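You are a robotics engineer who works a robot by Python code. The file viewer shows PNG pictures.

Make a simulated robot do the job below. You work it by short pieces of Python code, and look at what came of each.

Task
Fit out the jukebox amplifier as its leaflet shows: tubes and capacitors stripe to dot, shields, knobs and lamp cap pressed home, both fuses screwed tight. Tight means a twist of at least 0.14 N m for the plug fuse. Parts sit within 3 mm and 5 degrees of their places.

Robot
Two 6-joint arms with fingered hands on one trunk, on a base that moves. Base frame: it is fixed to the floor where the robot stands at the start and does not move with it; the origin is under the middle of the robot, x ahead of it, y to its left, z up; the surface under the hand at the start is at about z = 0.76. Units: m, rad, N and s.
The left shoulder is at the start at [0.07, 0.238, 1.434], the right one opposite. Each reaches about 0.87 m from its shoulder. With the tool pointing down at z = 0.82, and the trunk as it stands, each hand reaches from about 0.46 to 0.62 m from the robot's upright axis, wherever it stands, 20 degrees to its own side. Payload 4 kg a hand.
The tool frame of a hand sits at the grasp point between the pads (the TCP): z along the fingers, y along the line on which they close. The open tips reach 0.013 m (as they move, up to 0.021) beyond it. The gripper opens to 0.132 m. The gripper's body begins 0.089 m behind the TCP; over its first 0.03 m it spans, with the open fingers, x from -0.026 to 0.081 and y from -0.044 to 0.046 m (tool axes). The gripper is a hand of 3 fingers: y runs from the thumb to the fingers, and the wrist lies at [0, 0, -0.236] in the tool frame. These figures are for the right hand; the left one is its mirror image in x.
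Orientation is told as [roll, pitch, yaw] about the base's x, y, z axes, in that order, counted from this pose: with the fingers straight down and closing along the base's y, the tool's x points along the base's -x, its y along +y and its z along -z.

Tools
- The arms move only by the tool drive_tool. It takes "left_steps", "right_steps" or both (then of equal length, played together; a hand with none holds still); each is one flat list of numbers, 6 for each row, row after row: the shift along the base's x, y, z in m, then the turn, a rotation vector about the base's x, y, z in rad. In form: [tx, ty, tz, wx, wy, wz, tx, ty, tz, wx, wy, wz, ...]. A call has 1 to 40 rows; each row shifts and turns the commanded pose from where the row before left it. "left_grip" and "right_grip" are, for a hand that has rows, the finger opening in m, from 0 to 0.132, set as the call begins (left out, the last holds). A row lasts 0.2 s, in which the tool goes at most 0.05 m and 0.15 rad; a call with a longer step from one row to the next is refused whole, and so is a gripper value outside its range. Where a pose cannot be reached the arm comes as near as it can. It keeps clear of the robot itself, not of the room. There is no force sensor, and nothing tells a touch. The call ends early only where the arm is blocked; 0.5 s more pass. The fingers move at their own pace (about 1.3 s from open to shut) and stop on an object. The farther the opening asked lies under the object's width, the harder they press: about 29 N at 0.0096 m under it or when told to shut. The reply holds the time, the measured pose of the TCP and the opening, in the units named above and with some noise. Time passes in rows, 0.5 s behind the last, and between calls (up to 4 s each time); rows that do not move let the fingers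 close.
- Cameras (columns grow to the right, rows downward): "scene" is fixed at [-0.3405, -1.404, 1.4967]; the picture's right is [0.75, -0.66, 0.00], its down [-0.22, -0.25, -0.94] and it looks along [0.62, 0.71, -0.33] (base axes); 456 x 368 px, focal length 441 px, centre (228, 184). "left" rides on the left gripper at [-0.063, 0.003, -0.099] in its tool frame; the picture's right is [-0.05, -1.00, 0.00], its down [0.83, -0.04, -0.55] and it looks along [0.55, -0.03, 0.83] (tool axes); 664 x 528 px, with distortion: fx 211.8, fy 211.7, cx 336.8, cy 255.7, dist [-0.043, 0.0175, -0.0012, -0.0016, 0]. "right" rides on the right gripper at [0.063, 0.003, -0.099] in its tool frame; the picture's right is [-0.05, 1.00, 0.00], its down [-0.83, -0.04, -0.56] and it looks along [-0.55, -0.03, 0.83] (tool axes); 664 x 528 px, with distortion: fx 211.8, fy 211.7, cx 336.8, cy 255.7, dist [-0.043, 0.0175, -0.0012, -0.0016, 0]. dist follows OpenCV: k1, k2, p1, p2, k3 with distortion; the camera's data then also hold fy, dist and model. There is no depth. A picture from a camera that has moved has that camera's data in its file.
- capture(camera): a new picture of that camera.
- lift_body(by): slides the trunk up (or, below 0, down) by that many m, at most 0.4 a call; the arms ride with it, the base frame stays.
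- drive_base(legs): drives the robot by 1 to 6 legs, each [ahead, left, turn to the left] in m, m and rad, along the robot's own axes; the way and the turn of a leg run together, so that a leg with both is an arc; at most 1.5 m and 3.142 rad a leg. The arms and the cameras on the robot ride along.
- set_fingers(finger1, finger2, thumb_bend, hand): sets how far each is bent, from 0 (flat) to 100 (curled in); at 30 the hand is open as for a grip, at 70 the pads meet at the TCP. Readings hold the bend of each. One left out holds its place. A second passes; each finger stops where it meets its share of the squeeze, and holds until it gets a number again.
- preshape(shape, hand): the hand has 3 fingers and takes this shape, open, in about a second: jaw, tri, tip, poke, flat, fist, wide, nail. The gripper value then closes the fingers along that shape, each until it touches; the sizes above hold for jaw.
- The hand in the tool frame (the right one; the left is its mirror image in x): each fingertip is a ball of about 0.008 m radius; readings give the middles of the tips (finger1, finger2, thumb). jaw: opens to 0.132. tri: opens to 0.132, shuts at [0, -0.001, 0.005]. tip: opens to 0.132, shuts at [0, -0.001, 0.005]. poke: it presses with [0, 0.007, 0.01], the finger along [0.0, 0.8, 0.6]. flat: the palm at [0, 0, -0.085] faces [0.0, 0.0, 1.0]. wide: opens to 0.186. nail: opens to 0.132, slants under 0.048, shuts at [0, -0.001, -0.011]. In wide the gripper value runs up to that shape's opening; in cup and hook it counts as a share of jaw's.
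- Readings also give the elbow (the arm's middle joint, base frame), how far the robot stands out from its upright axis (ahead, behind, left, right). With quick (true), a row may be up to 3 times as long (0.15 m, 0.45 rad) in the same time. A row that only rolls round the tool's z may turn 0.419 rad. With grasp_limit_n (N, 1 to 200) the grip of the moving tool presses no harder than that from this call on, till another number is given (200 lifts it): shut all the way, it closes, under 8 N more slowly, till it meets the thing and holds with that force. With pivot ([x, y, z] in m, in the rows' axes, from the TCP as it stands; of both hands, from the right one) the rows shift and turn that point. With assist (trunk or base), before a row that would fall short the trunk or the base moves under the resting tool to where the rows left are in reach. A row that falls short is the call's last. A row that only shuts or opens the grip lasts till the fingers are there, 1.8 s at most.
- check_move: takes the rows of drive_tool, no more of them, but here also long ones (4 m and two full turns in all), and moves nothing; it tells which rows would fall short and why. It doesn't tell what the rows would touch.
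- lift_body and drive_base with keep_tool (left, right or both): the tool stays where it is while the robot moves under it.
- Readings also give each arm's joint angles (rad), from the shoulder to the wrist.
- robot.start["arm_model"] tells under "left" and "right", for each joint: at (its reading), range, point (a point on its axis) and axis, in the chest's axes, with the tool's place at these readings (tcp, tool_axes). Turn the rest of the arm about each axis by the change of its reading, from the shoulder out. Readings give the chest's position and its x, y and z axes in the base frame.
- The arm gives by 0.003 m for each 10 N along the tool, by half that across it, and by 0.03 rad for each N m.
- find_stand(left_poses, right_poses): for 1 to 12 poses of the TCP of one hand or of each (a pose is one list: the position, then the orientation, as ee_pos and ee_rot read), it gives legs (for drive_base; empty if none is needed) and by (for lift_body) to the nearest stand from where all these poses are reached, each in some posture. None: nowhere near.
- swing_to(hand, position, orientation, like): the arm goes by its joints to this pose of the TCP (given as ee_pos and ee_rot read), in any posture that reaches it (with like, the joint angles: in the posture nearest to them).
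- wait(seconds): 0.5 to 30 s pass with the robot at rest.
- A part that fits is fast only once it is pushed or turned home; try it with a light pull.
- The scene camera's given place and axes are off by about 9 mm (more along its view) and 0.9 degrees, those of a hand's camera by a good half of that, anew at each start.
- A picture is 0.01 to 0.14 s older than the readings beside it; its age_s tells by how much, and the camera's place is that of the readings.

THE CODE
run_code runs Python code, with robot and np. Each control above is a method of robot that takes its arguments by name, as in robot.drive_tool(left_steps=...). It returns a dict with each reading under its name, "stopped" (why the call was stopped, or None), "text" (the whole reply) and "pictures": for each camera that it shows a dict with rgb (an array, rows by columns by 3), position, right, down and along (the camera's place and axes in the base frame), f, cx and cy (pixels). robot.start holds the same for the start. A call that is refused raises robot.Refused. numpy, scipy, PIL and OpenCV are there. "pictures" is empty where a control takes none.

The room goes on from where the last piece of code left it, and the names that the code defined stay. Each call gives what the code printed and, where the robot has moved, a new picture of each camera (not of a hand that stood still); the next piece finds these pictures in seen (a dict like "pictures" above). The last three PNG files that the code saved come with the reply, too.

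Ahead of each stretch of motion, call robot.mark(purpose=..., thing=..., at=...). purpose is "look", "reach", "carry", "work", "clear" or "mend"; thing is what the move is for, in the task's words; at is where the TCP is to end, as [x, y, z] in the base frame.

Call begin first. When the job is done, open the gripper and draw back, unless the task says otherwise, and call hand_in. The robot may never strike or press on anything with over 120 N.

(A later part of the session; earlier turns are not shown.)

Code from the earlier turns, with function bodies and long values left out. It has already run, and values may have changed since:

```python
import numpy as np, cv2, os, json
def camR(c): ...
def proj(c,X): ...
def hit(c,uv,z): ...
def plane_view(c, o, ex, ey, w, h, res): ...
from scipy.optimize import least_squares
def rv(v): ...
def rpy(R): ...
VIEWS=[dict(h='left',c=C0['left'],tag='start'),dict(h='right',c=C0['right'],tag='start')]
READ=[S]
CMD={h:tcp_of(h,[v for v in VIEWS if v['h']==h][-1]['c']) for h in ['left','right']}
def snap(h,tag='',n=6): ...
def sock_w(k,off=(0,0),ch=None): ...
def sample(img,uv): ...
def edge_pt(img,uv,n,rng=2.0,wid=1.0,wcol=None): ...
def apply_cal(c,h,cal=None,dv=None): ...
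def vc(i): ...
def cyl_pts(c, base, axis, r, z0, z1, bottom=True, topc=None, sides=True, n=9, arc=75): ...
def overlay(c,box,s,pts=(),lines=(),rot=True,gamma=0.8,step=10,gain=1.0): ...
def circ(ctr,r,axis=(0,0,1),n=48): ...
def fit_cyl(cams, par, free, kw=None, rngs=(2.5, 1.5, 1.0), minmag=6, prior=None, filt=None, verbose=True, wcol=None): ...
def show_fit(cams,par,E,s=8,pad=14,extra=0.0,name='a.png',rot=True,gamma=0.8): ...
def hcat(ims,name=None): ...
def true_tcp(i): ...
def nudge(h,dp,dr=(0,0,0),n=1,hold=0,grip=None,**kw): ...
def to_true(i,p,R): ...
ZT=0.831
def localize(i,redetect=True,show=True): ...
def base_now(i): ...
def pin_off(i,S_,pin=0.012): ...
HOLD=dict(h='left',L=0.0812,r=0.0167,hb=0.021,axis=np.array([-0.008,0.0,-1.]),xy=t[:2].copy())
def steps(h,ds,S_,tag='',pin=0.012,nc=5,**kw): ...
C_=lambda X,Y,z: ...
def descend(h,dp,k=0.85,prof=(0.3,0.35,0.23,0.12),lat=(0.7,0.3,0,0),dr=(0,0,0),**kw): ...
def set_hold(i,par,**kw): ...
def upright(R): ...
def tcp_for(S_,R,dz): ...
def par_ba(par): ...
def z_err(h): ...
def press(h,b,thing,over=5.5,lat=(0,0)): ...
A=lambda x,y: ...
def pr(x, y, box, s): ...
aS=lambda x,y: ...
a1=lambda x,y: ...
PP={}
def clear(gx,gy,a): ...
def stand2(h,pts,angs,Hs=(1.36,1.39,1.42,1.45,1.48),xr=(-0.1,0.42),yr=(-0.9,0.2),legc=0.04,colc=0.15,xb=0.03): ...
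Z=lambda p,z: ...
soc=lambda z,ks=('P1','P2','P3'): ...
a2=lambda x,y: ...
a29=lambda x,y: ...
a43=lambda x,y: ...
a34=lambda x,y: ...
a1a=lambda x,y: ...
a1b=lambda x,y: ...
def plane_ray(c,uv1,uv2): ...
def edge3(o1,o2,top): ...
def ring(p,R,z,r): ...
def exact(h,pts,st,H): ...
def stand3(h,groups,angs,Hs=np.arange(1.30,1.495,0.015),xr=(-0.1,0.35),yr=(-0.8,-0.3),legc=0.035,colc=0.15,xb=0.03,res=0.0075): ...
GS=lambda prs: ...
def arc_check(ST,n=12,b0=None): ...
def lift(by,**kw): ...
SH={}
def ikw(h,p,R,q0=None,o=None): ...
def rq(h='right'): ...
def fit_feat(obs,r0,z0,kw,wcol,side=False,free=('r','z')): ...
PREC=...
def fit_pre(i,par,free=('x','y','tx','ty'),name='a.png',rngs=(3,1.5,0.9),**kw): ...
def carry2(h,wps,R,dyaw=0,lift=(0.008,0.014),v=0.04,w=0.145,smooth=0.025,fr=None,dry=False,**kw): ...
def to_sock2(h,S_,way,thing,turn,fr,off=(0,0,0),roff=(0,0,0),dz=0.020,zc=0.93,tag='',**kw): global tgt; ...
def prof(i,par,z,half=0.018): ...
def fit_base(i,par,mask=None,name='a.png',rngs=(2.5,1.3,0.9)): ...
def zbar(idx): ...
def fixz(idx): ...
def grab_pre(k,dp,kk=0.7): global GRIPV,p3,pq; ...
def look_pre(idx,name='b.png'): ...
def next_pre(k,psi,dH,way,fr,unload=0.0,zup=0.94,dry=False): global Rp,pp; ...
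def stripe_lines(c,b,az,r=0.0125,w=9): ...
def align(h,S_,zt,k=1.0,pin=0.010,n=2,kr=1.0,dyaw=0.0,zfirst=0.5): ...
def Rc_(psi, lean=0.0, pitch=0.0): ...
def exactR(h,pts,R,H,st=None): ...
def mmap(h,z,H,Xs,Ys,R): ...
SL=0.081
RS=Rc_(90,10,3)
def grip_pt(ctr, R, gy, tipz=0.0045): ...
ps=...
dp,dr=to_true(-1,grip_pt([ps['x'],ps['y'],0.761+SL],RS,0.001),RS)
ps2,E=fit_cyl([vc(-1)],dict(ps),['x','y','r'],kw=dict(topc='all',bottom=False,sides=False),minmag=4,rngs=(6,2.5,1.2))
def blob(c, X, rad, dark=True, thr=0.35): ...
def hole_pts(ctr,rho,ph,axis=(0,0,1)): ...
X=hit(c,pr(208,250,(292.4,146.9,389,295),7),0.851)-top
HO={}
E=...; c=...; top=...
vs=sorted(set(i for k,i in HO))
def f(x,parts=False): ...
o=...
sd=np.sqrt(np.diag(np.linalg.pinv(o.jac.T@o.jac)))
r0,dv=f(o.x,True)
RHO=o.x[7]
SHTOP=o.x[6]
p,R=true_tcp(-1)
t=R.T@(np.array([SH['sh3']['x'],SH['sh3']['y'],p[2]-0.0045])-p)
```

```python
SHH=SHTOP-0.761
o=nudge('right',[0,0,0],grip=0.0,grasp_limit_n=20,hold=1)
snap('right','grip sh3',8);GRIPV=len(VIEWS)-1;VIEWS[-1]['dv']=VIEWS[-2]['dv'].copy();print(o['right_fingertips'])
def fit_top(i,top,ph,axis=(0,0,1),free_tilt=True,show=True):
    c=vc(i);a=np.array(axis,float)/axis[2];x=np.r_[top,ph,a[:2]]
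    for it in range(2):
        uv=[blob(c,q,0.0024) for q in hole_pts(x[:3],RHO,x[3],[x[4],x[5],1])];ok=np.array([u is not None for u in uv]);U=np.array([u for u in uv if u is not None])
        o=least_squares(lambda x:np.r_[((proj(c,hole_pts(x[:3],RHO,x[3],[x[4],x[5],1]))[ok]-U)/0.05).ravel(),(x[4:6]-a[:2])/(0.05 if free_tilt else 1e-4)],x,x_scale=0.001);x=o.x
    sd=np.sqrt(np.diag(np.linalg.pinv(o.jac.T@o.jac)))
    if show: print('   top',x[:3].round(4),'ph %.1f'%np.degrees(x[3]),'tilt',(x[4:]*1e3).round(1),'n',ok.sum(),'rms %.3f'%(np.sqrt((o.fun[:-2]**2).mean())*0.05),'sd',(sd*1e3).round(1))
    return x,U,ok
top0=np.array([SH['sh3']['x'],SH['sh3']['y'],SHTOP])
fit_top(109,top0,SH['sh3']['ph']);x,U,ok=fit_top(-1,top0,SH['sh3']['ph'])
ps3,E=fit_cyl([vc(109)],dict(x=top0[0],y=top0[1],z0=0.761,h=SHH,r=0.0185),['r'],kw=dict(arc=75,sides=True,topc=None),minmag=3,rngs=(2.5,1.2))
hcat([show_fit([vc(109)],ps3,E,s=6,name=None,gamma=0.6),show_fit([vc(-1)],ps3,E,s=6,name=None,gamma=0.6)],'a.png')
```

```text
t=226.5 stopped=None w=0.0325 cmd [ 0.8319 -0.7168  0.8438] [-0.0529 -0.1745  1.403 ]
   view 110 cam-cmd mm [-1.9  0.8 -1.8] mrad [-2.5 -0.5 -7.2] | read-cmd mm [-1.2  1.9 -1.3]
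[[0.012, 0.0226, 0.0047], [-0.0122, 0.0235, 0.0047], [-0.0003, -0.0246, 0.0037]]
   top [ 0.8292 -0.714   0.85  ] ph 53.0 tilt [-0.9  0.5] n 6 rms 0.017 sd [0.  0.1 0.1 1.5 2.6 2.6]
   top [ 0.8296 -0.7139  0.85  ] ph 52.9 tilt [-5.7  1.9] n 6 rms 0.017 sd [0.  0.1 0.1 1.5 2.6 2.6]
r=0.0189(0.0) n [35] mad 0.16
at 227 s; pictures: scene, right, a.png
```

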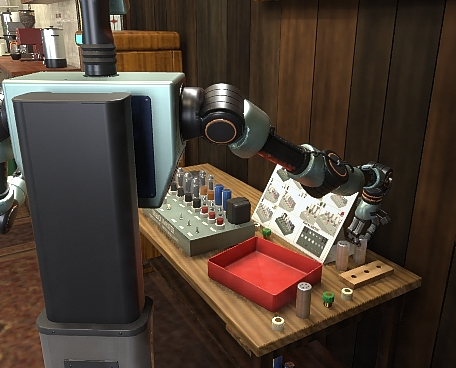

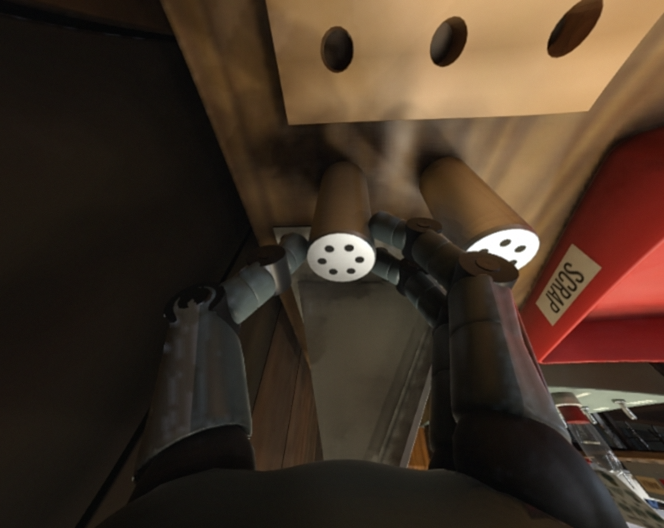

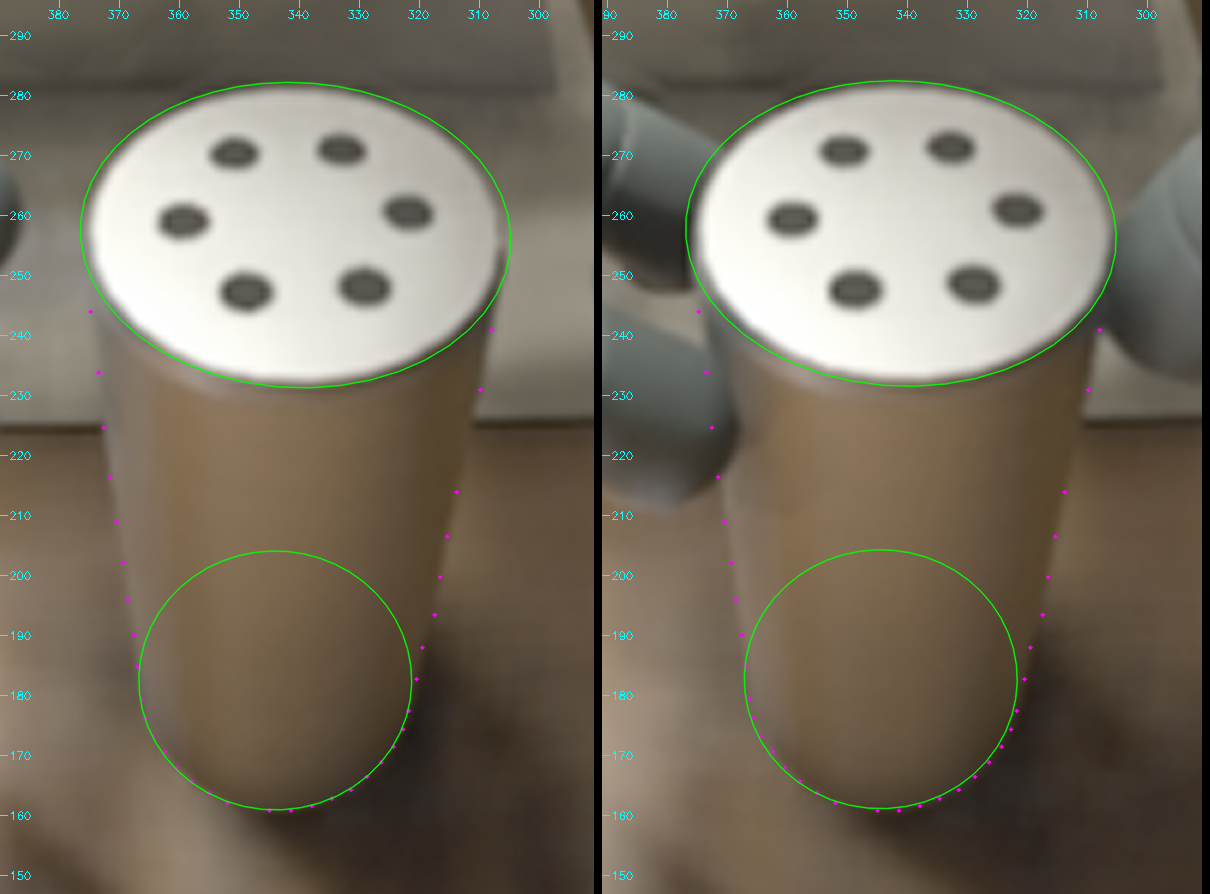

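```python
SHR=0.0189
def fit_shield(i,b,a,ph,name='a.png',edges=True):
    a=np.array(a)/np.linalg.norm(a);x,U,ok=fit_top(i,b+a*SHH,ph,a,show=True);c=vc(i)
    if edges:
        for rng in (2.5,1.2):
            ax=np.array([x[4],x[5],1]);ax/=np.linalg.norm(ax);uv,nn,G=cyl_pts(c,x[:3]-ax*SHH,ax,SHR,0,SHH*0.7,arc=75,sides=True,topc=None)
            es=[edge_pt(c['rgb'],u,n_,rng,0.7,None) for u,n_ in zip(uv,nn)];oke=np.array([e[2] and e[1]>4 for e in es]);ep=np.array([e[0] for e in es])
            def f(x,parts=False):
                ax=np.array([x[4],x[5],1]);ax/=np.linalg.norm(ax);uv=cyl_pts(c,x[:3]-ax*SHH,ax,SHR,0,SHH*0.7,arc=75,sides=True,topc=None)[0];r1=((ep-uv)*nn).sum(1)[oke]
                if parts: return r1
                return np.r_[((proj(c,hole_pts(x[:3],RHO,x[3],ax))[ok]-U)/0.05).ravel(),r1/0.3]
            x=least_squares(f,x,loss='cauchy',x_scale=0.001).x
        r1=f(x,True);print('   with edges: top',x[:3].round(4),'tilt',(x[4:]*1e3).round(1),{g_:(round(float(np.median(r1[G[oke]==g_])),2),int((G[oke]==g_).sum())) for g_ in np.unique(G[oke])})
    ax=np.array([x[4],x[5],1]);ax/=np.linalg.norm(ax);bb=x[:3]-ax*SHH
    if name:
        L=[(proj(c,circ(bb,SHR,ax)),(0,255,0))];ctr=proj(c,bb+ax*0.04)
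        hcat([overlay(c,(ctr[0]-50,ctr[1]-75,ctr[0]+50,ctr[1]+75),6.5,[(ep[oke],(255,0,255))] if edges else [],L,gamma=0.7)],name)
    return dict(x=bb[0],y=bb[1],z0=bb[2],tx=x[4],ty=x[5],ph=x[3])
sp=fit_shield(-1,top0-[0,0,SHH],[0,0,1],SH['sh3']['ph'],name=None);set_hold(-1,sp)
HOLD['ph']=sp['ph']-rpy(true_tcp(-1)[1])[2]
def shield_now(i,**kw):
    b,a=base_now(i);sp=fit_shield(i,b,a,HOLD['ph']+rpy(true_tcp(i)[1])[2],**kw);return sp
def seat(k): s_=sock_w(k).copy();s_[2]=ZT;return s_
tgt=seat('P1');Ru=upright(true_tcp(GRIPV)[1]);Rn=rv(-np.array([4,2,-3])*1e-3)@Ru
hv=tcp_for(tgt,Ru,0.094)-np.array([-0.3,1.5,-0.5])*1e-3
robot.mark(purpose='carry',thing='shield',at=[float(hv[0]),float(hv[1]),float(hv[2]-0.094)])
lift(0.055)
p=CMD['right'][0]
W_=[C_(325,-548,0.948),C_(190,-480,0.97),C_(90,-300,1.012),C_(35,-200,1.014),hv+[0,0,0.006],hv]
print(exactR('right',W_+[hv-[0,0,0.1]],Rn,READ[-1]['chest position'][2]).round(2))
carry2('right',W_,Rn,lift=(),smooth=0.02)
snap('right','hover sh P1',8);localize(-1);print(READ[-1]['right_fingertips'],VIEWS[-1]['pts'].keys())
sp=shield_now(-1);set_hold(-1,sp);e,b=pin_off(-1,tgt,0)
```

```text
top [ 0.8296 -0.7139  0.85  ] ph 52.9 tilt [-5.7  1.9] n 6 rms 0.017 sd [0.  0.1 0.1 1.5 2.6 2.6]
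   with edges: top [ 0.8296 -0.714   0.85  ] tilt [-2.4  2.4] {np.str_('L'): (-0.02, 8), np.str_('R'): (-0.04, 8), np.str_('b'): (-0.0, 18)}
   hold [13.46  4.53 80.25] [-173.1  -50.1]
227.8 None chest [0.018, -0.6011, 1.3758] moved 0.0543 [-0.823, 0.117]
[0.2  0.12 0.09 0.09 0.18 0.18 0.2 ]
t=232.7 stopped=None w=0.0306 cmd [ 0.5715 -0.2208  1.0071] [-0.0536 -0.1704  1.3988]
   view 111 cam-cmd mm [-3.1  1.9 -1.7] mrad [ 1.1 -0.3 -3.6] | read-cmd mm [-3.3  0.2 -1. ]
   loc n=6 rms 0.09 dv [ 0.1 -0.7  0.2 -0.2  0.   0.8]
[[0.0116, 0.0219, 0.0054], [-0.0122, 0.0216, 0.005], [-0.0003, -0.0246, 0.0037]] dict_keys(['lF1', 'lF2', 'lP1', 'lP2', 'lV', 'lB'])
   top [ 0.5691 -0.2186  1.0129] ph 54.9 tilt [-2.5  0.5] n 6 rms 0.019 sd [0.  0.1 0.1 1.5 2.6 2.6]
   with edges: top [ 0.5691 -0.2186  1.013 ] tilt [-5.4  1.8] {np.str_('L'): (-0.1, 8), np.str_('R'): (0.0, 9), np.str_('b'): (-0.0, 17)}
   hold [12.83  3.36 80.51] [-171.3  -47.3]
   base over socket 92.9 mm, pins off [-1.31 -0.12] mm, tilt [-5.4  1.8] mrad
at 233 s; pictures: scene, right, left, a.png
```

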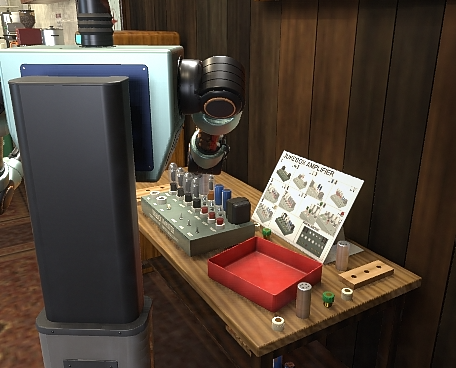

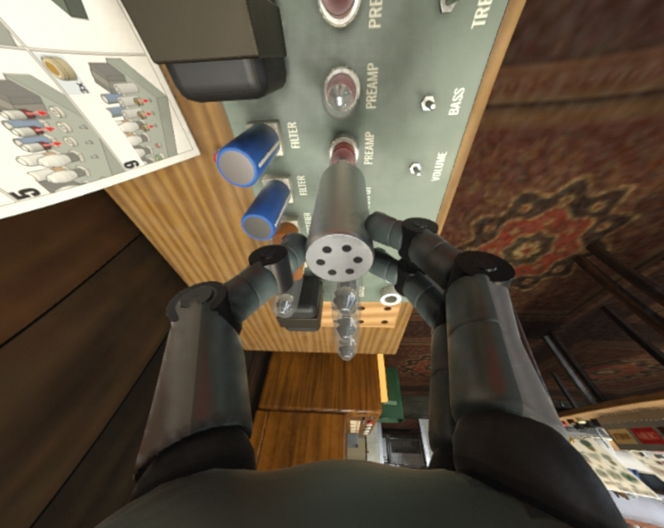

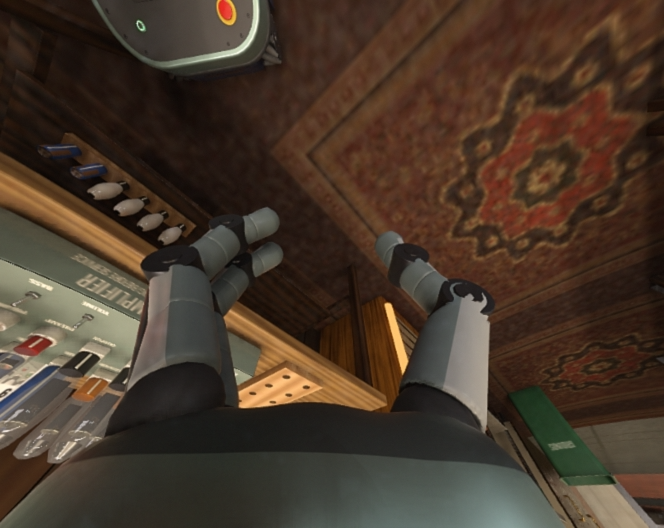

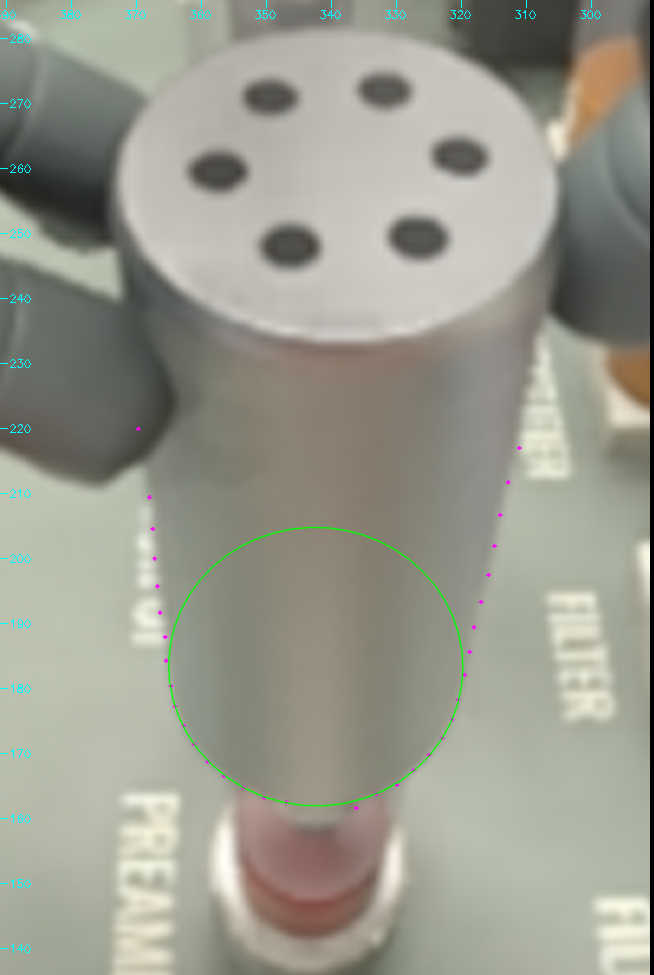

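```python
def slide(h,e,b,zt=20.5,k=0.75):
    dz=(b[2]-tgt[2])*1e3-zt
    return steps(h,[[-e[0]*1e3*k,-e[1]*1e3*k,-5]]+[[0,0,-(dz-5)*f] for f in (0.14,0.2,0.24,0.22,0.14,0.06)],tgt,pin=0,nc=8)
z0_=z_err('right')
e,b=slide('right',e,b)
print('load',(z_err('right')-z0_)*1e3)
sp=shield_now(-1);set_hold(-1,sp);e,b=pin_off(-1,tgt,0)
```

```text
t=234.6 stopped=None w=0.0306 cmd [ 0.5725 -0.2208  0.9346] [-0.0536 -0.1704  1.3988]
   view 112 cam-cmd mm [-0.3  2.3 -0.1] mrad [ 1.   2.3 -3.4] | read-cmd mm [-0.9  1.3 -0. ]
   loc n=8 rms 0.16 dv [-1.  -0.3 -0.6  1.2 -0.4  1.5]
   moved [  2.82   0.92 -71.73] [1.4 2.1 1. ] true-cmd [-1.23  2.01 -0.74] [ 2.3  1.9 -1.8]
   base over socket 21.2 mm, pins off [1.33 0.91] mm, tilt [-3.2  0.5] mrad
load 0.7207833422578913
   top [ 0.5719 -0.2177  0.9412] ph 55.0 tilt [-0.5 -2.2] n 6 rms 0.017 sd [0.  0.1 0.1 1.5 2.6 2.6]
   with edges: top [ 0.5719 -0.2177  0.9413] tilt [-4.1  0.4] {np.str_('L'): (0.1, 7), np.str_('R'): (0.01, 9), np.str_('b'): (-0.08, 17)}
   hold [12.83  3.28 80.47] [-171.1  -46.5]
   base over socket 21.3 mm, pins off [1.41 0.89] mm, tilt [-4.1  0.4] mrad
at 235 s; pictures: scene, right, a.png
```

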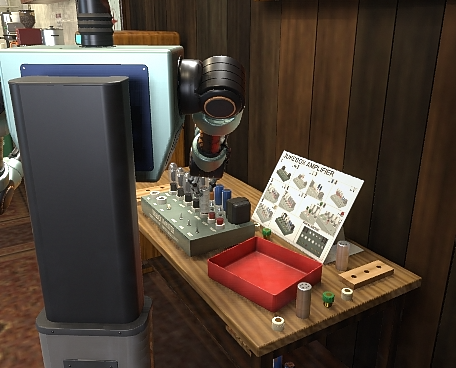

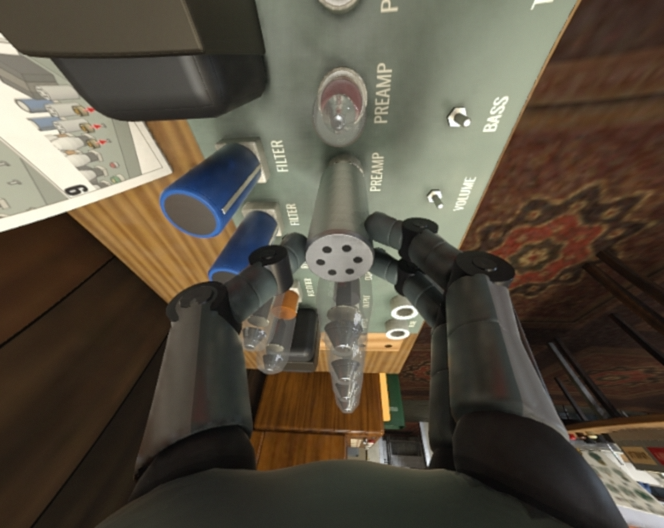

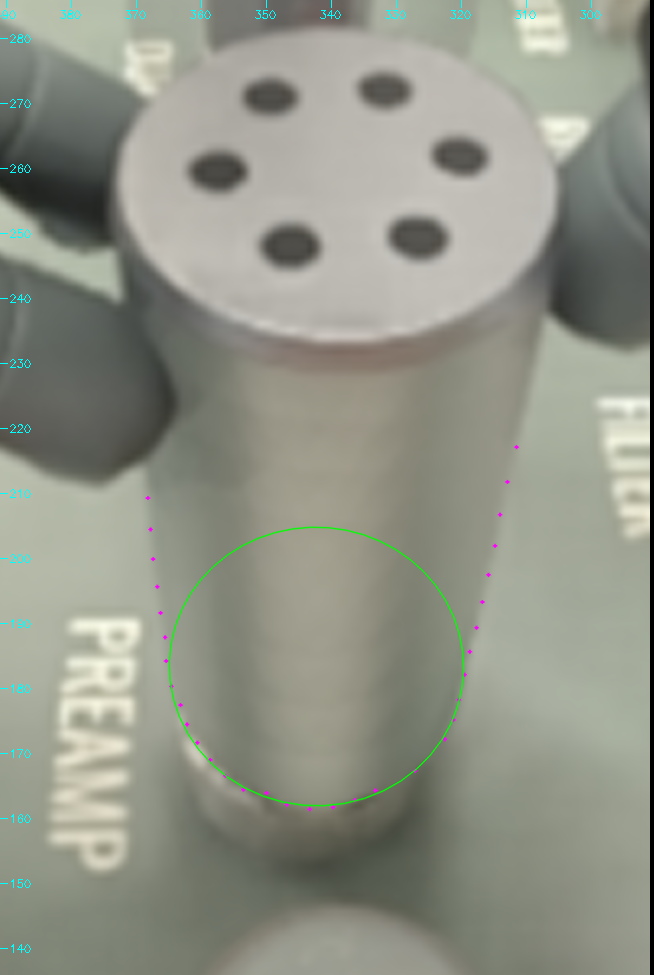

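```python
e,b=steps('right',[[-e[0]*850,-e[1]*850,-((b[2]-tgt[2])*1e3-18.0)]],tgt,pin=0,nc=8)
```

```text
t=235.3 stopped=None w=0.0306 cmd [ 0.5713 -0.2215  0.9314] [-0.0536 -0.1704  1.3988]
   view 113 cam-cmd mm [-0.3  1.5 -0.4] mrad [ 2.9 -0.9 -2.6] | read-cmd mm [-1.8  0.1  0.2]
   loc n=7 rms 0.08 dv [-1.1  0.   0.1  0.3  0.3  0. ]
   moved [-1.42 -1.19 -2.85] [ 0.9 -2.5 -0.8] true-cmd [-1.46  1.58 -0.33] [ 3.2 -0.6 -2.6]
   base over socket 18.4 mm, pins off [ 0.19 -0.23] mm, tilt [-6.6 -0.5] mrad
at 235 s; pictures: scene
```

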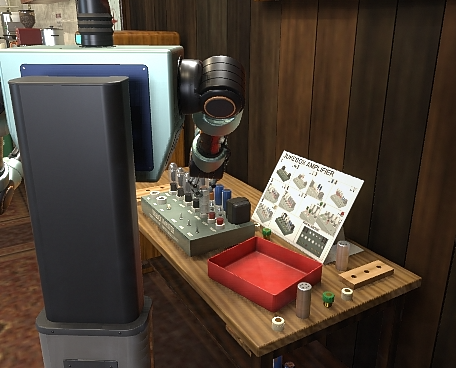

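```python
z0_=z_err('right')
e,b=steps('right',[[0,0,-3.2],[0,0,-3.2]],tgt,pin=0,nc=8)
print('load',(z_err('right')-z0_)*1e3)
sp=shield_now(-1);print((par_ba(sp)[0]-tgt)*1e3)
```

```text
t=236.0 stopped=None w=0.0306 cmd [ 0.5713 -0.2215  0.925 ] [-0.0536 -0.1704  1.3988]
   view 114 cam-cmd mm [-1.8  1.3  0.5] mrad [ 2.1 -0.4 -2.2] | read-cmd mm [-2.1  1.  -1.1]
   loc n=7 rms 0.06 dv [ 0.2 -0.2 -1.   0.2 -0.   0. ]
   moved [-0.19 -0.48 -6.59] [-0.9  0.2  0.4] true-cmd [-1.65  1.1  -0.52] [ 2.3 -0.4 -2.2]
   base over socket 11.8 mm, pins off [-0.02 -0.78] mm, tilt [-6.4  0.4] mrad
load -0.19427817013528692
   top [ 0.5703 -0.2194  0.9318] ph 55.0 tilt [-4.8 -6.5] n 6 rms 0.032 sd [0.  0.1 0.1 1.5 2.6 2.6]
   with edges: top [ 0.5702 -0.2195  0.9319] tilt [-7.  -3.5] {np.str_('L'): (-0.05, 6), np.str_('R'): (-0.01, 9), np.str_('b'): (0.07, 13)}
[ 0.00782013 -0.59142591 11.92975951]
at 236 s; pictures: scene, right, a.png
```

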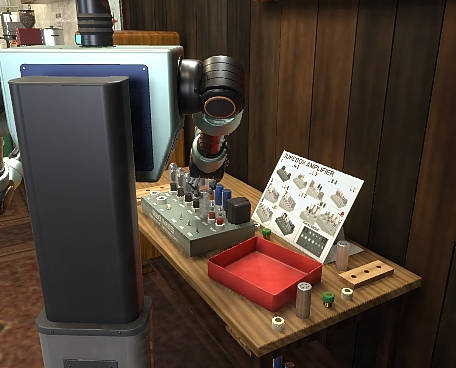

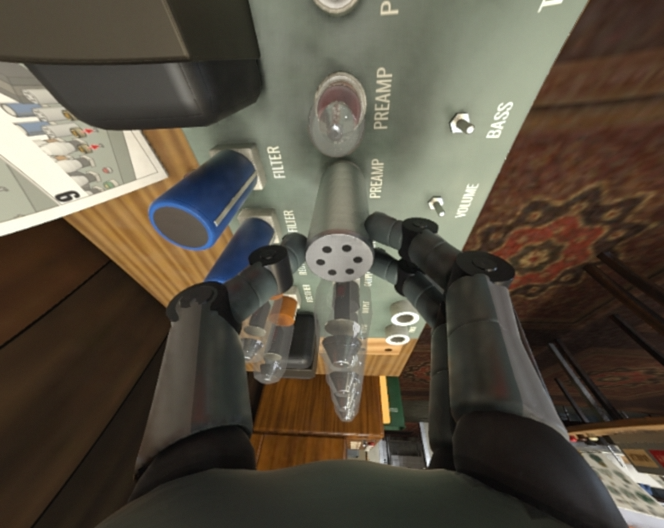

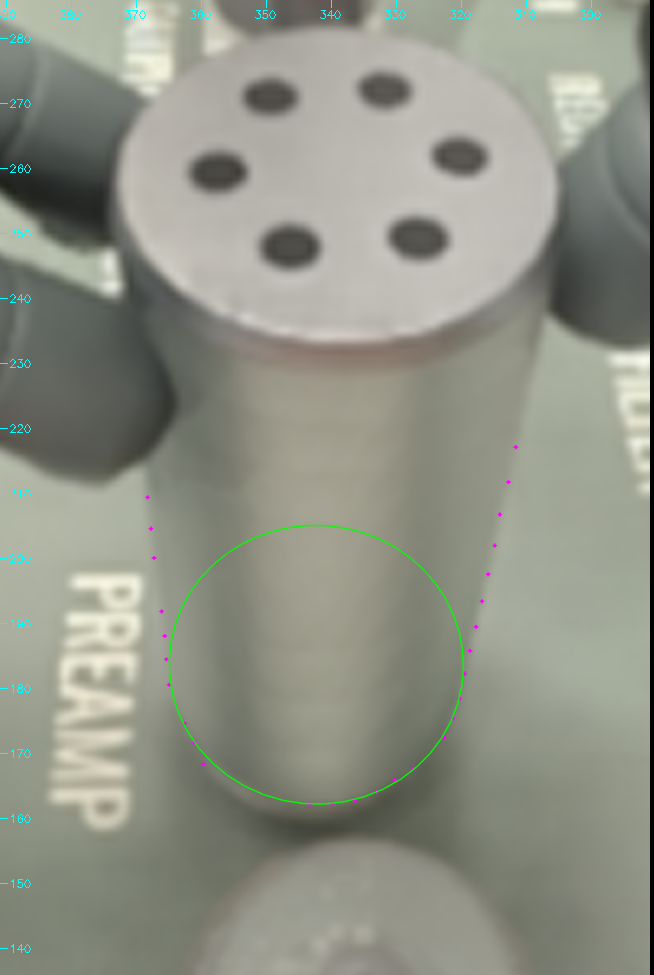

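```python
e,b=press('right',b,'shield',over=3.0,lat=(0.3,0.5))
print('load',(z_err('right')-z0_)*1e3,READ[-1]['right_fingertips'])
sp=shield_now(-1);print((par_ba(sp)[0]-tgt)*1e3)
```

```text
t=237.3 stopped=None w=0.0307 cmd [ 0.5716 -0.221   0.9101] [-0.0536 -0.1704  1.3988]
   view 115 cam-cmd mm [-1.2  2.2  2.8] mrad [ 3.  -1.8 -3.5] | read-cmd mm [-0.2  2.5  2.4]
   loc n=5 rms 0.10 dv [-0.5 -0.1 -0.8  0.4 -0.1  0.1]
   moved [  0.28   1.52 -12.26] [ 1.1 -1.4 -1.2] true-cmd [-1.67  2.12  2.05] [ 3.4 -1.9 -3.4]
   base over socket -0.4 mm, pins off [0.47 0.84] mm, tilt [-7.8 -0.7] mrad
load 2.3732413634689475 [[0.0116, 0.0219, 0.0054], [-0.0122, 0.0216, 0.005], [-0.0003, -0.0246, 0.0037]]
   top [ 0.5706 -0.2179  0.9202] ph 54.9 tilt [-3.1  5.3] n 6 rms 0.014 sd [0.  0.1 0.1 1.5 2.6 2.6]
   with edges: top [ 0.5706 -0.2178  0.9201] tilt [-5.9  3.6] {np.str_('L'): (0.19, 6), np.str_('R'): (0.01, 9), np.str_('b'): (-0.21, 12)}
[0.29072569 0.46619249 0.10957218]
at 237 s; pictures: scene, right, a.png
```

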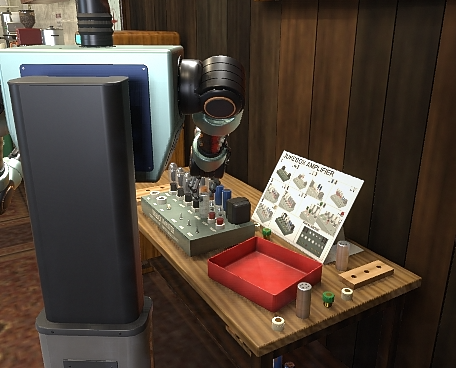

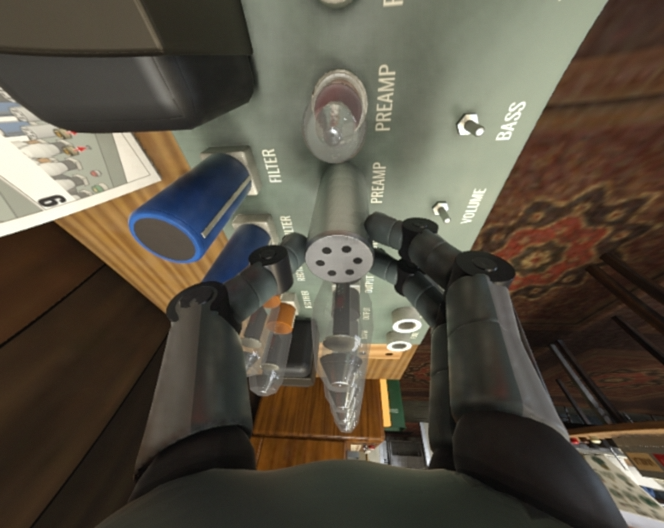

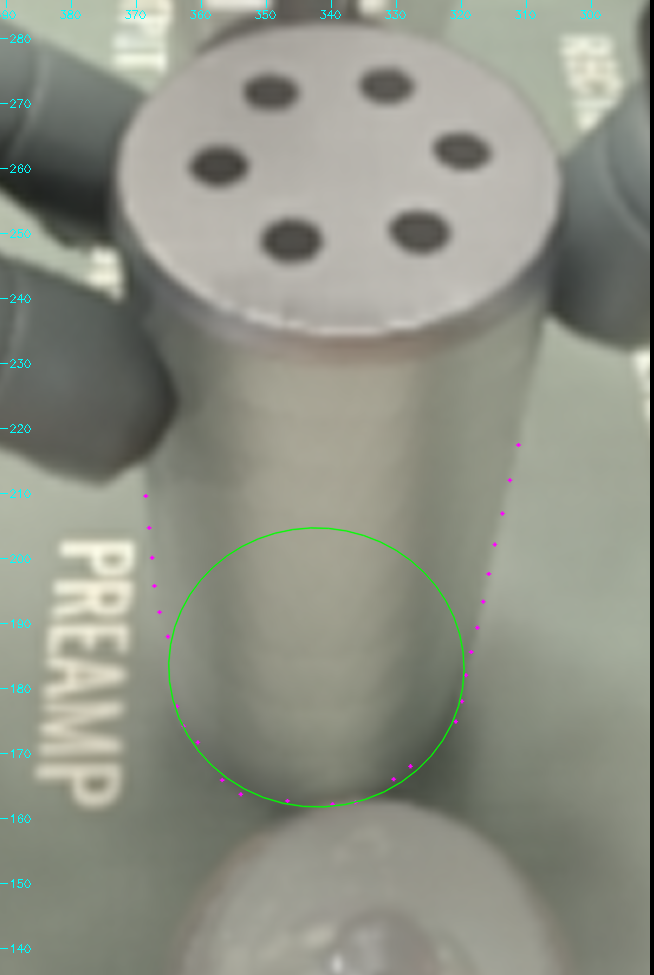

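```python
e,b=steps('right',[[0,0,-2.6]],tgt,pin=0,nc=8)
print('load',(z_err('right')-z0_)*1e3);sp=shield_now(-1,name=None);print((par_ba(sp)[0]-tgt)*1e3)
ld=(z_err('right')-z0_)*1e3
e,b=steps('right',[[0,0,(ld+1.5)/2]]*2,tgt,pin=0,nc=8)
print('load',(z_err('right')-z0_)*1e3);sp=shield_now(-1,name=None);print((par_ba(sp)[0]-tgt)*1e3)
```

```text
t=237.8 stopped=None w=0.0308 cmd [ 0.5716 -0.221   0.9075] [-0.0536 -0.1704  1.3988]
   view 116 cam-cmd mm [-1.4  2.4  5. ] mrad [ 6.3 -4.1 -2.7] | read-cmd mm [-0.1  2.6  4.6]
   loc n=6 rms 0.09 dv [-0.3 -0.3 -0.8  0.   0.4 -0.4]
   moved [-0.01  0.02 -0.41] [ 3.  -1.8  0.3] true-cmd [-1.68  2.14  4.24] [ 6.4 -3.7 -3.1]
   base over socket -0.8 mm, pins off [0.52 1.09] mm, tilt [-9.6 -3.7] mrad
load 4.565220262133796
   top [ 0.5705 -0.2178  0.9201] ph 54.8 tilt [-8.5  2.7] n 6 rms 0.036 sd [0.  0.1 0.1 1.5 2.6 2.6]
   with edges: top [ 0.5705 -0.218   0.9203] tilt [-5.4  7.1] {np.str_('L'): (-0.06, 6), np.str_('R'): (-0.06, 9), np.str_('b'): (0.07, 10)}
[0.08673465 0.01994965 0.25837173]
t=238.5 stopped=None w=0.0308 cmd [ 0.5716 -0.221   0.9136] [-0.0536 -0.1704  1.3988]
   view 117 cam-cmd mm [-1.3  1.3 -0.1] mrad [ 3.4 -1.  -4.1] | read-cmd mm [-1.3  0.9 -0.2]
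   loc n=6 rms 0.09 dv [-0.4  0.2 -0.6  0.3  0.1  0.3]
   moved [-0.   -0.7   1.08] [-2.6  2.8 -0.8] true-cmd [-1.68  1.44 -0.74] [ 3.7 -0.9 -3.8]
   base over socket 0.2 mm, pins off [0.29 0.17] mm, tilt [-6.9 -1.1] mrad
load -0.4172618655288174
   top [ 0.5706 -0.2185  0.9207] ph 54.9 tilt [-1.8 -0.5] n 6 rms 0.019 sd [0.  0.1 0.1 1.5 2.6 2.6]
   with edges: top [ 0.5706 -0.2186  0.9208] tilt [-2.1  4. ] {np.str_('L'): (-0.08, 7), np.str_('R'): (-0.04, 9), np.str_('b'): (0.25, 10)}
[-0.07523032 -0.36556447  0.80764334]
at 238 s; pictures: scene
```

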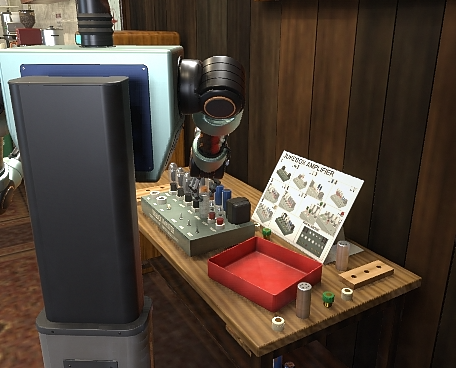

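```python
e,b=steps('right',[[0,0,1.6]],tgt,pin=0,nc=10)
print('load',(z_err('right')-z0_)*1e3);sp=shield_now(-1,name=None);print((par_ba(sp)[0]-tgt)*1e3)
```

```text
t=239.0 stopped=None w=0.0306 cmd [ 0.5716 -0.221   0.9152] [-0.0536 -0.1704  1.3988]
   view 118 cam-cmd mm [-1.3  1.6 -1.6] mrad [ 1.9  0.7 -4.3] | read-cmd mm [-1.  -1.5 -0.6]
   loc n=6 rms 0.10 dv [-0.5 -0.5 -0.2  0.7 -0.2  1.3]
   moved [-0.08 -0.27  0.59] [-1.1  1.3  0.8] true-cmd [-1.77  1.16 -1.75] [ 2.6  0.4 -3. ]
   base over socket 0.8 mm, pins off [ 0.1  -0.19] mm, tilt [-5.5  0.1] mrad
load -1.4245074168793836
   top [ 0.5705 -0.2187  0.9212] ph 54.9 tilt [-3.   0.7] n 6 rms 0.019 sd [0.  0.1 0.1 1.5 2.6 2.6]
   with edges: top [ 0.5705 -0.2188  0.9213] tilt [-1.7  4.4] {np.str_('L'): (0.0, 5), np.str_('R'): (-0.02, 9), np.str_('b'): (0.28, 7)}
[-0.22693833 -0.59736583  1.32640067]
at 239 s; pictures: scene
```

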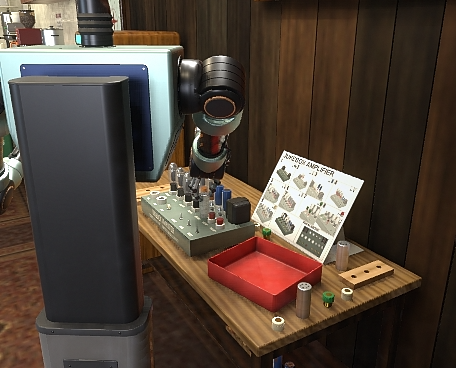

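```python
e,b=steps('right',[[0,0,-4],[0,0,-4.2]],tgt,pin=0,nc=8)
print('load',(z_err('right')-z0_)*1e3);sp=shield_now(-1,name=None);print((par_ba(sp)[0]-tgt)*1e3)
cp=READ[-1]['chest position']
for psi,lean,pitch in ((90,0,0),(90,5,3),(90,8,5)):
    R=Rc_(psi,lean,pitch);print(psi,lean,pitch)
    for H in (1.376,1.40,1.42): print(H,exactR('right',[Z(PP['sh2'],0.842),Z(PP['sh2'],0.9),Z(sock_w('P2'),0.908),Z(sock_w('P2'),1.005),C_(30,-215,1.012),C_(90,-300,1.01),C_(180,-430,0.96)],R,H).round(2))
```

```text
t=239.9 stopped=None w=0.0314 cmd [ 0.5716 -0.221   0.907 ] [-0.0536 -0.1704  1.3988]
   view 119 cam-cmd mm [-1.   1.3  5. ] mrad [ 5.4 -4.5 -4.3] | read-cmd mm [-1.7  0.6  4.8]
   loc n=7 rms 0.10 dv [-0.7  0.2  0.2  0.7  0.4  0.4]
   moved [ 0.04  0.35 -1.26] [ 3.5 -4.5 -0.9] true-cmd [-1.73  1.51  5.19] [ 6.1 -4.  -4. ]
   base over socket -0.4 mm, pins off [0.5  0.44] mm, tilt [-10.   -3.4] mrad
load 5.518629520022134
   top [ 0.5705 -0.2187  0.9212] ph 54.9 tilt [-4.   2.3] n 6 rms 0.030 sd [0.  0.1 0.1 1.5 2.5 2.5]
   with edges: top [ 0.5705 -0.2187  0.9212] tilt [-3.1  3.8] {np.str_('L'): (-0.08, 7), np.str_('R'): (-0.02, 9), np.str_('b'): (0.13, 8)}
[-0.10330129 -0.40621847  1.23306001]
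90 0 0
1.376 [ 0.26  0.26  0.24  0.09 -0.03 -0.05  0.23]
1.4 [0.21 0.28 0.22 0.15 0.03 0.01 0.28]
1.42 [0.16 0.28 0.18 0.21 0.09 0.06 0.32]
90 5 3
1.376 [0.29 0.22 0.19 0.14 0.03 0.02 0.3 ]
1.4 [0.26 0.25 0.19 0.18 0.09 0.09 0.32]
1.42 [0.22 0.27 0.2  0.18 0.14 0.14 0.34]
90 8 5
1.376 [0.27 0.19 0.16 0.16 0.07 0.08 0.27]
1.4 [0.28 0.23 0.16 0.15 0.13 0.14 0.3 ]
1.42 [0.24 0.25 0.17 0.15 0.19 0.19 0.32]
at 240 s; pictures: scene
```

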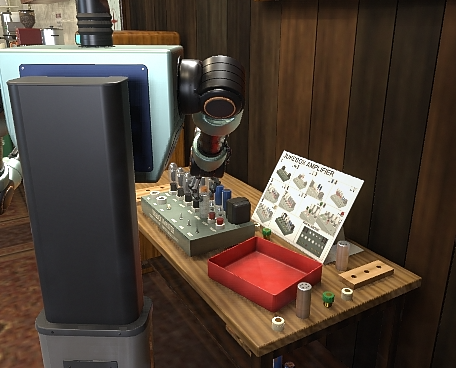

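```python
g8=lambda c:cv2.cvtColor(np.clip(c['rgb'],0,255).astype(np.uint8),cv2.COLOR_RGB2GRAY)
def rel_pose(i,j,regions):
    a,b=vc(i),VIEWS[j]['c'];X=[];U=[]
    for box,z in regions:
        m=np.zeros((528,664),np.uint8);m[box[1]:box[3],box[0]:box[2]]=255
        p0=cv2.goodFeaturesToTrack(g8(a),60,0.02,4,mask=m)
        if p0 is None: continue
        p1,st_,_=cv2.calcOpticalFlowPyrLK(g8(a),g8(b),p0,None,winSize=(13,13),maxLevel=1,criteria=(3,50,0.001))
        ok=st_[:,0]>0;X.append(hit(a,p0[ok,0].astype(float),z));U.append(p1[ok,0])
    X=np.concatenate(X);U=np.concatenate(U).astype(float)
    def cam(d):
        o=dict(a);p,R=true_tcp(i);Rd=rv(d[3:]);o['position']=p+Rd@(a['position']-p)+d[:3];o['right'],o['down'],o['along']=(Rd@camR(a)).T;return o
    o=least_squares(lambda d:(proj(cam(d),X)-U).ravel()/0.08,np.zeros(6),loss='cauchy',x_scale=0.001)
    sd=np.sqrt(np.diag(np.linalg.pinv(o.jac.T@o.jac)))
    print(i,j,len(X),(o.x*1e3).round(2),(sd*1e3).round(2),np.median(abs(o.fun))*0.08);return o.x,cam(o.x)
reg=[((368,50,392,200),ZT),((262,140,282,240),ZT),((490,90,520,150),ZT),((455,185,490,225),ZT),((385,305,425,355),0.853),((125,205,205,270),0.924),((455,110,488,140),0.838)]
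for j in (115,117,118,119):
    d,c=rel_pose(116,j,reg)
    x,U,ok=fit_top(j,np.array([0.5705,-0.2185,0.9205]),np.radians(55),show=False)
    o=least_squares(lambda x:np.r_[((proj(c,hole_pts(x[:3],RHO,x[3],[x[4],x[5],1]))[ok]-U)/0.05).ravel(),x[4:6]/0.003],x,x_scale=0.001);print('    top',o.x[:3].round(5))
x,U,ok=fit_top(116,np.array([0.5705,-0.2185,0.9205]),np.radians(55),show=True)
```

```text
116 115 146 [-0.14 -0.02  0.38 -2.2   0.71 -0.02] [0.04 0.02 0.03 0.2  0.43 0.15] 0.06851360870484768
    top [ 0.57046 -0.21788  0.92012]
116 117 146 [-0.09 -0.58  1.05 -2.92  2.48 -0.03] [0.04 0.02 0.02 0.18 0.41 0.13] 0.06810047206153058
    top [ 0.57055 -0.21838  0.92063]
116 118 146 [-0.21 -0.98  1.69 -3.25  2.99  0.24] [0.04 0.02 0.03 0.17 0.37 0.12] 0.062408557786184815
    top [ 0.57039 -0.21869  0.92119]
116 119 146 [-0.09 -0.63  0.44  0.28 -0.5  -0.65] [0.03 0.01 0.02 0.14 0.28 0.1 ] 0.035197035075157146
    top [ 0.57045 -0.21867  0.92122]
   top [ 0.5705 -0.2178  0.9201] ph 54.8 tilt [-8.5  2.7] n 6 rms 0.036 sd [0.  0.1 0.1 1.5 2.6 2.6]
at 240 s; pictures: none, as the robot has not moved
```

```python
e,b=steps('right',[[0,0,4.5],[0,0,4.3]],tgt,pin=0,nc=10)
print('load',(z_err('right')-z0_)*1e3);sp=shield_now(-1,name=None);print((par_ba(sp)[0]-tgt)*1e3)
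def top_rel(i0,j,top,ph):
    d,c=rel_pose(i0,j,reg);x,U,ok=fit_top(j,top,ph,show=False)
    o=least_squares(lambda x:np.r_[((proj(c,hole_pts(x[:3],RHO,x[3],[x[4],x[5],1]))[ok]-U)/0.05).ravel(),x[4:6]/0.003],x,x_scale=0.001);print('    top',o.x[:3].round(5))
top_rel(116,len(VIEWS)-1,np.array([0.5705,-0.2185,0.9205]),np.radians(55));print(tgt)
```

```text
t=240.7 stopped=None w=0.0314 cmd [ 0.5716 -0.221   0.9158] [-0.0536 -0.1704  1.3988]
   view 120 cam-cmd mm [-0.1  1.4 -2.4] mrad [ 1.   1.6 -4.3] | read-cmd mm [-1.6  1.3 -1.8]
   loc n=6 rms 0.09 dv [-1.4 -0.3 -0.1  0.1  0.5  0.4]
   moved [ 0.16 -0.36  1.09] [-5.   6.1  0.1] true-cmd [-1.57  1.15 -2.51] [ 1.1  2.1 -3.8]
   base over socket 0.7 mm, pins off [ 0.16 -0.33] mm, tilt [-3.9  1.6] mrad
load -2.1889211430889954
   top [ 0.5705 -0.2189  0.9214] ph 54.9 tilt [-0.9  0.8] n 6 rms 0.028 sd [0.  0.1 0.1 1.5 2.6 2.6]
   with edges: top [ 0.5704 -0.2191  0.9216] tilt [-0.   5.2] {np.str_('L'): (-0.41, 6), np.str_('R'): (-0.11, 9), np.str_('b'): (0.5, 9)}
[-0.46452706 -0.966558    1.58735692]
116 120 146 [ 0.06 -0.86  1.51 -5.91  5.63 -0.17] [0.04 0.02 0.03 0.21 0.44 0.13] 0.07794736477703168
    top [ 0.57042 -0.21876  0.92134]
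[ 0.5708622  -0.21862707  0.83107816]
at 241 s; pictures: scene
```

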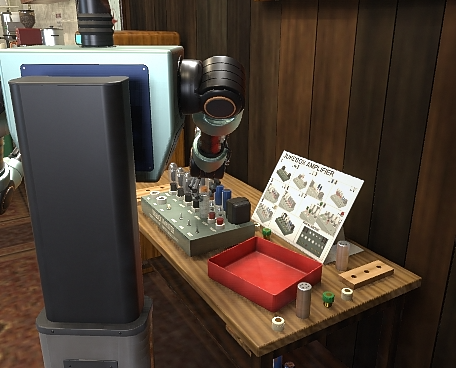

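```python
def fit_mv(views,par,comps,free,rngs=(2.5,1.3,0.9),minmag=3,name=None,prior=None):
    par=dict(par)
    def geo(pp):
        a=np.array([pp.get('tx',0),pp.get('ty',0),1.]);return np.array([pp['x'],pp['y'],pp['z0']]),a/np.linalg.norm(a)
    cs=[vc(i) for i in views]
    for rng in rngs:
        E=[];b,a=geo(par)
        for c in cs:
            for cp in comps:
                uv,nn,G=cyl_pts(c,b,a,*cp[:3],**cp[3])
                es=[edge_pt(c['rgb'],u,n_,rng,0.7,cp[5]) if (np.all(np.isfinite(u)) and 4<u[0]<660 and 4<u[1]<524) else (np.zeros(2),0,False) for u,n_ in zip(uv,nn)]
                E.append((c,cp,np.array([e[0] for e in es]),nn,np.array([e[2] and e[1]>minmag for e in es])))
        def f(x):
            pp=dict(par);pp.update(zip(free,x));b,a=geo(pp)
            return np.concatenate([((ep-cyl_pts(c,b,a,*cp[:3],**cp[3])[0])*nn).sum(1)[ok]/cp[4] for c,cp,ep,nn,ok in E]+[[(pp[k]-m)/s_] for k,(m,s_) in (prior or {}).items()])
        o=least_squares(f,[par.get(k,0) for k in free],loss='cauchy',x_scale=0.001);par.update(zip(free,o.x))
    sd=np.sqrt(np.diag(np.linalg.pinv(o.jac.T@o.jac)))
    if name:
        b,a=geo(par);ims=[]
        for j,c in enumerate(cs[:4]):
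            Es=E[j*len(comps):(j+1)*len(comps)];al=np.concatenate([e[2][e[4]] for e in Es]);lo=al.min(0)-15;hi=al.max(0)+15
            ims.append(overlay(c,(lo[0],lo[1],hi[0],hi[1]),5,[(al,(255,0,255))],[(proj(c,circ(b+a*(cp[2] if cp[3].get('topc') else cp[1]),cp[0],a)),(0,255,0)) for cp in comps]))
        hcat(ims,name)
    return par,dict(zip(free,sd)),np.median(abs(o.fun))
def rep(k,par,sd,mad):
    s_=sock_w(k);print(k,'dx %.2f dy %.2f dz %.2f'%tuple((np.array([par['x'],par['y'],par['z0']])-s_)*1e3),'tilt %.1f %.1f'%(par.get('tx',0)*1e3,par.get('ty',0)*1e3),{k:round(v*1e3,2) for k,v in sd.items()},'mad %.2f'%mad)
for k,vs_,nm in (('P3',[95,98,102,107,96,97,104,106,111],'a.png'),('P2',[102,107,111,114,104,106,112,116],'b.png'),('P1',[107],None)):
    s_=sock_w(k);rep(k,*fit_mv(vs_,dict(x=s_[0],y=s_[1],z0=s_[2]),PREC,['x','y','z0','tx','ty'] if k!='P1' else ['x','y','tx','ty'],name=nm))
```

```text
P3 dx -0.17 dy 0.18 dz -1.64 tilt 1.2 2.4 {'x': np.float64(0.04), 'y': np.float64(0.04), 'z0': np.float64(0.09), 'tx': np.float64(1.11), 'ty': np.float64(0.92)} mad 1.17
P2 dx -0.61 dy -0.11 dz -2.15 tilt 7.4 6.1 {'x': np.float64(0.04), 'y': np.float64(0.04), 'z0': np.float64(0.2), 'tx': np.float64(1.07), 'ty': np.float64(1.24)} mad 0.96
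P1 dx -0.46 dy -0.40 dz 0.00 tilt 1.5 -1.0 {'x': np.float64(0.11), 'y': np.float64(0.09), 'tx': np.float64(3.37), 'ty': np.float64(3.03)} mad 0.64
at 241 s; pictures: a.png, b.png
```

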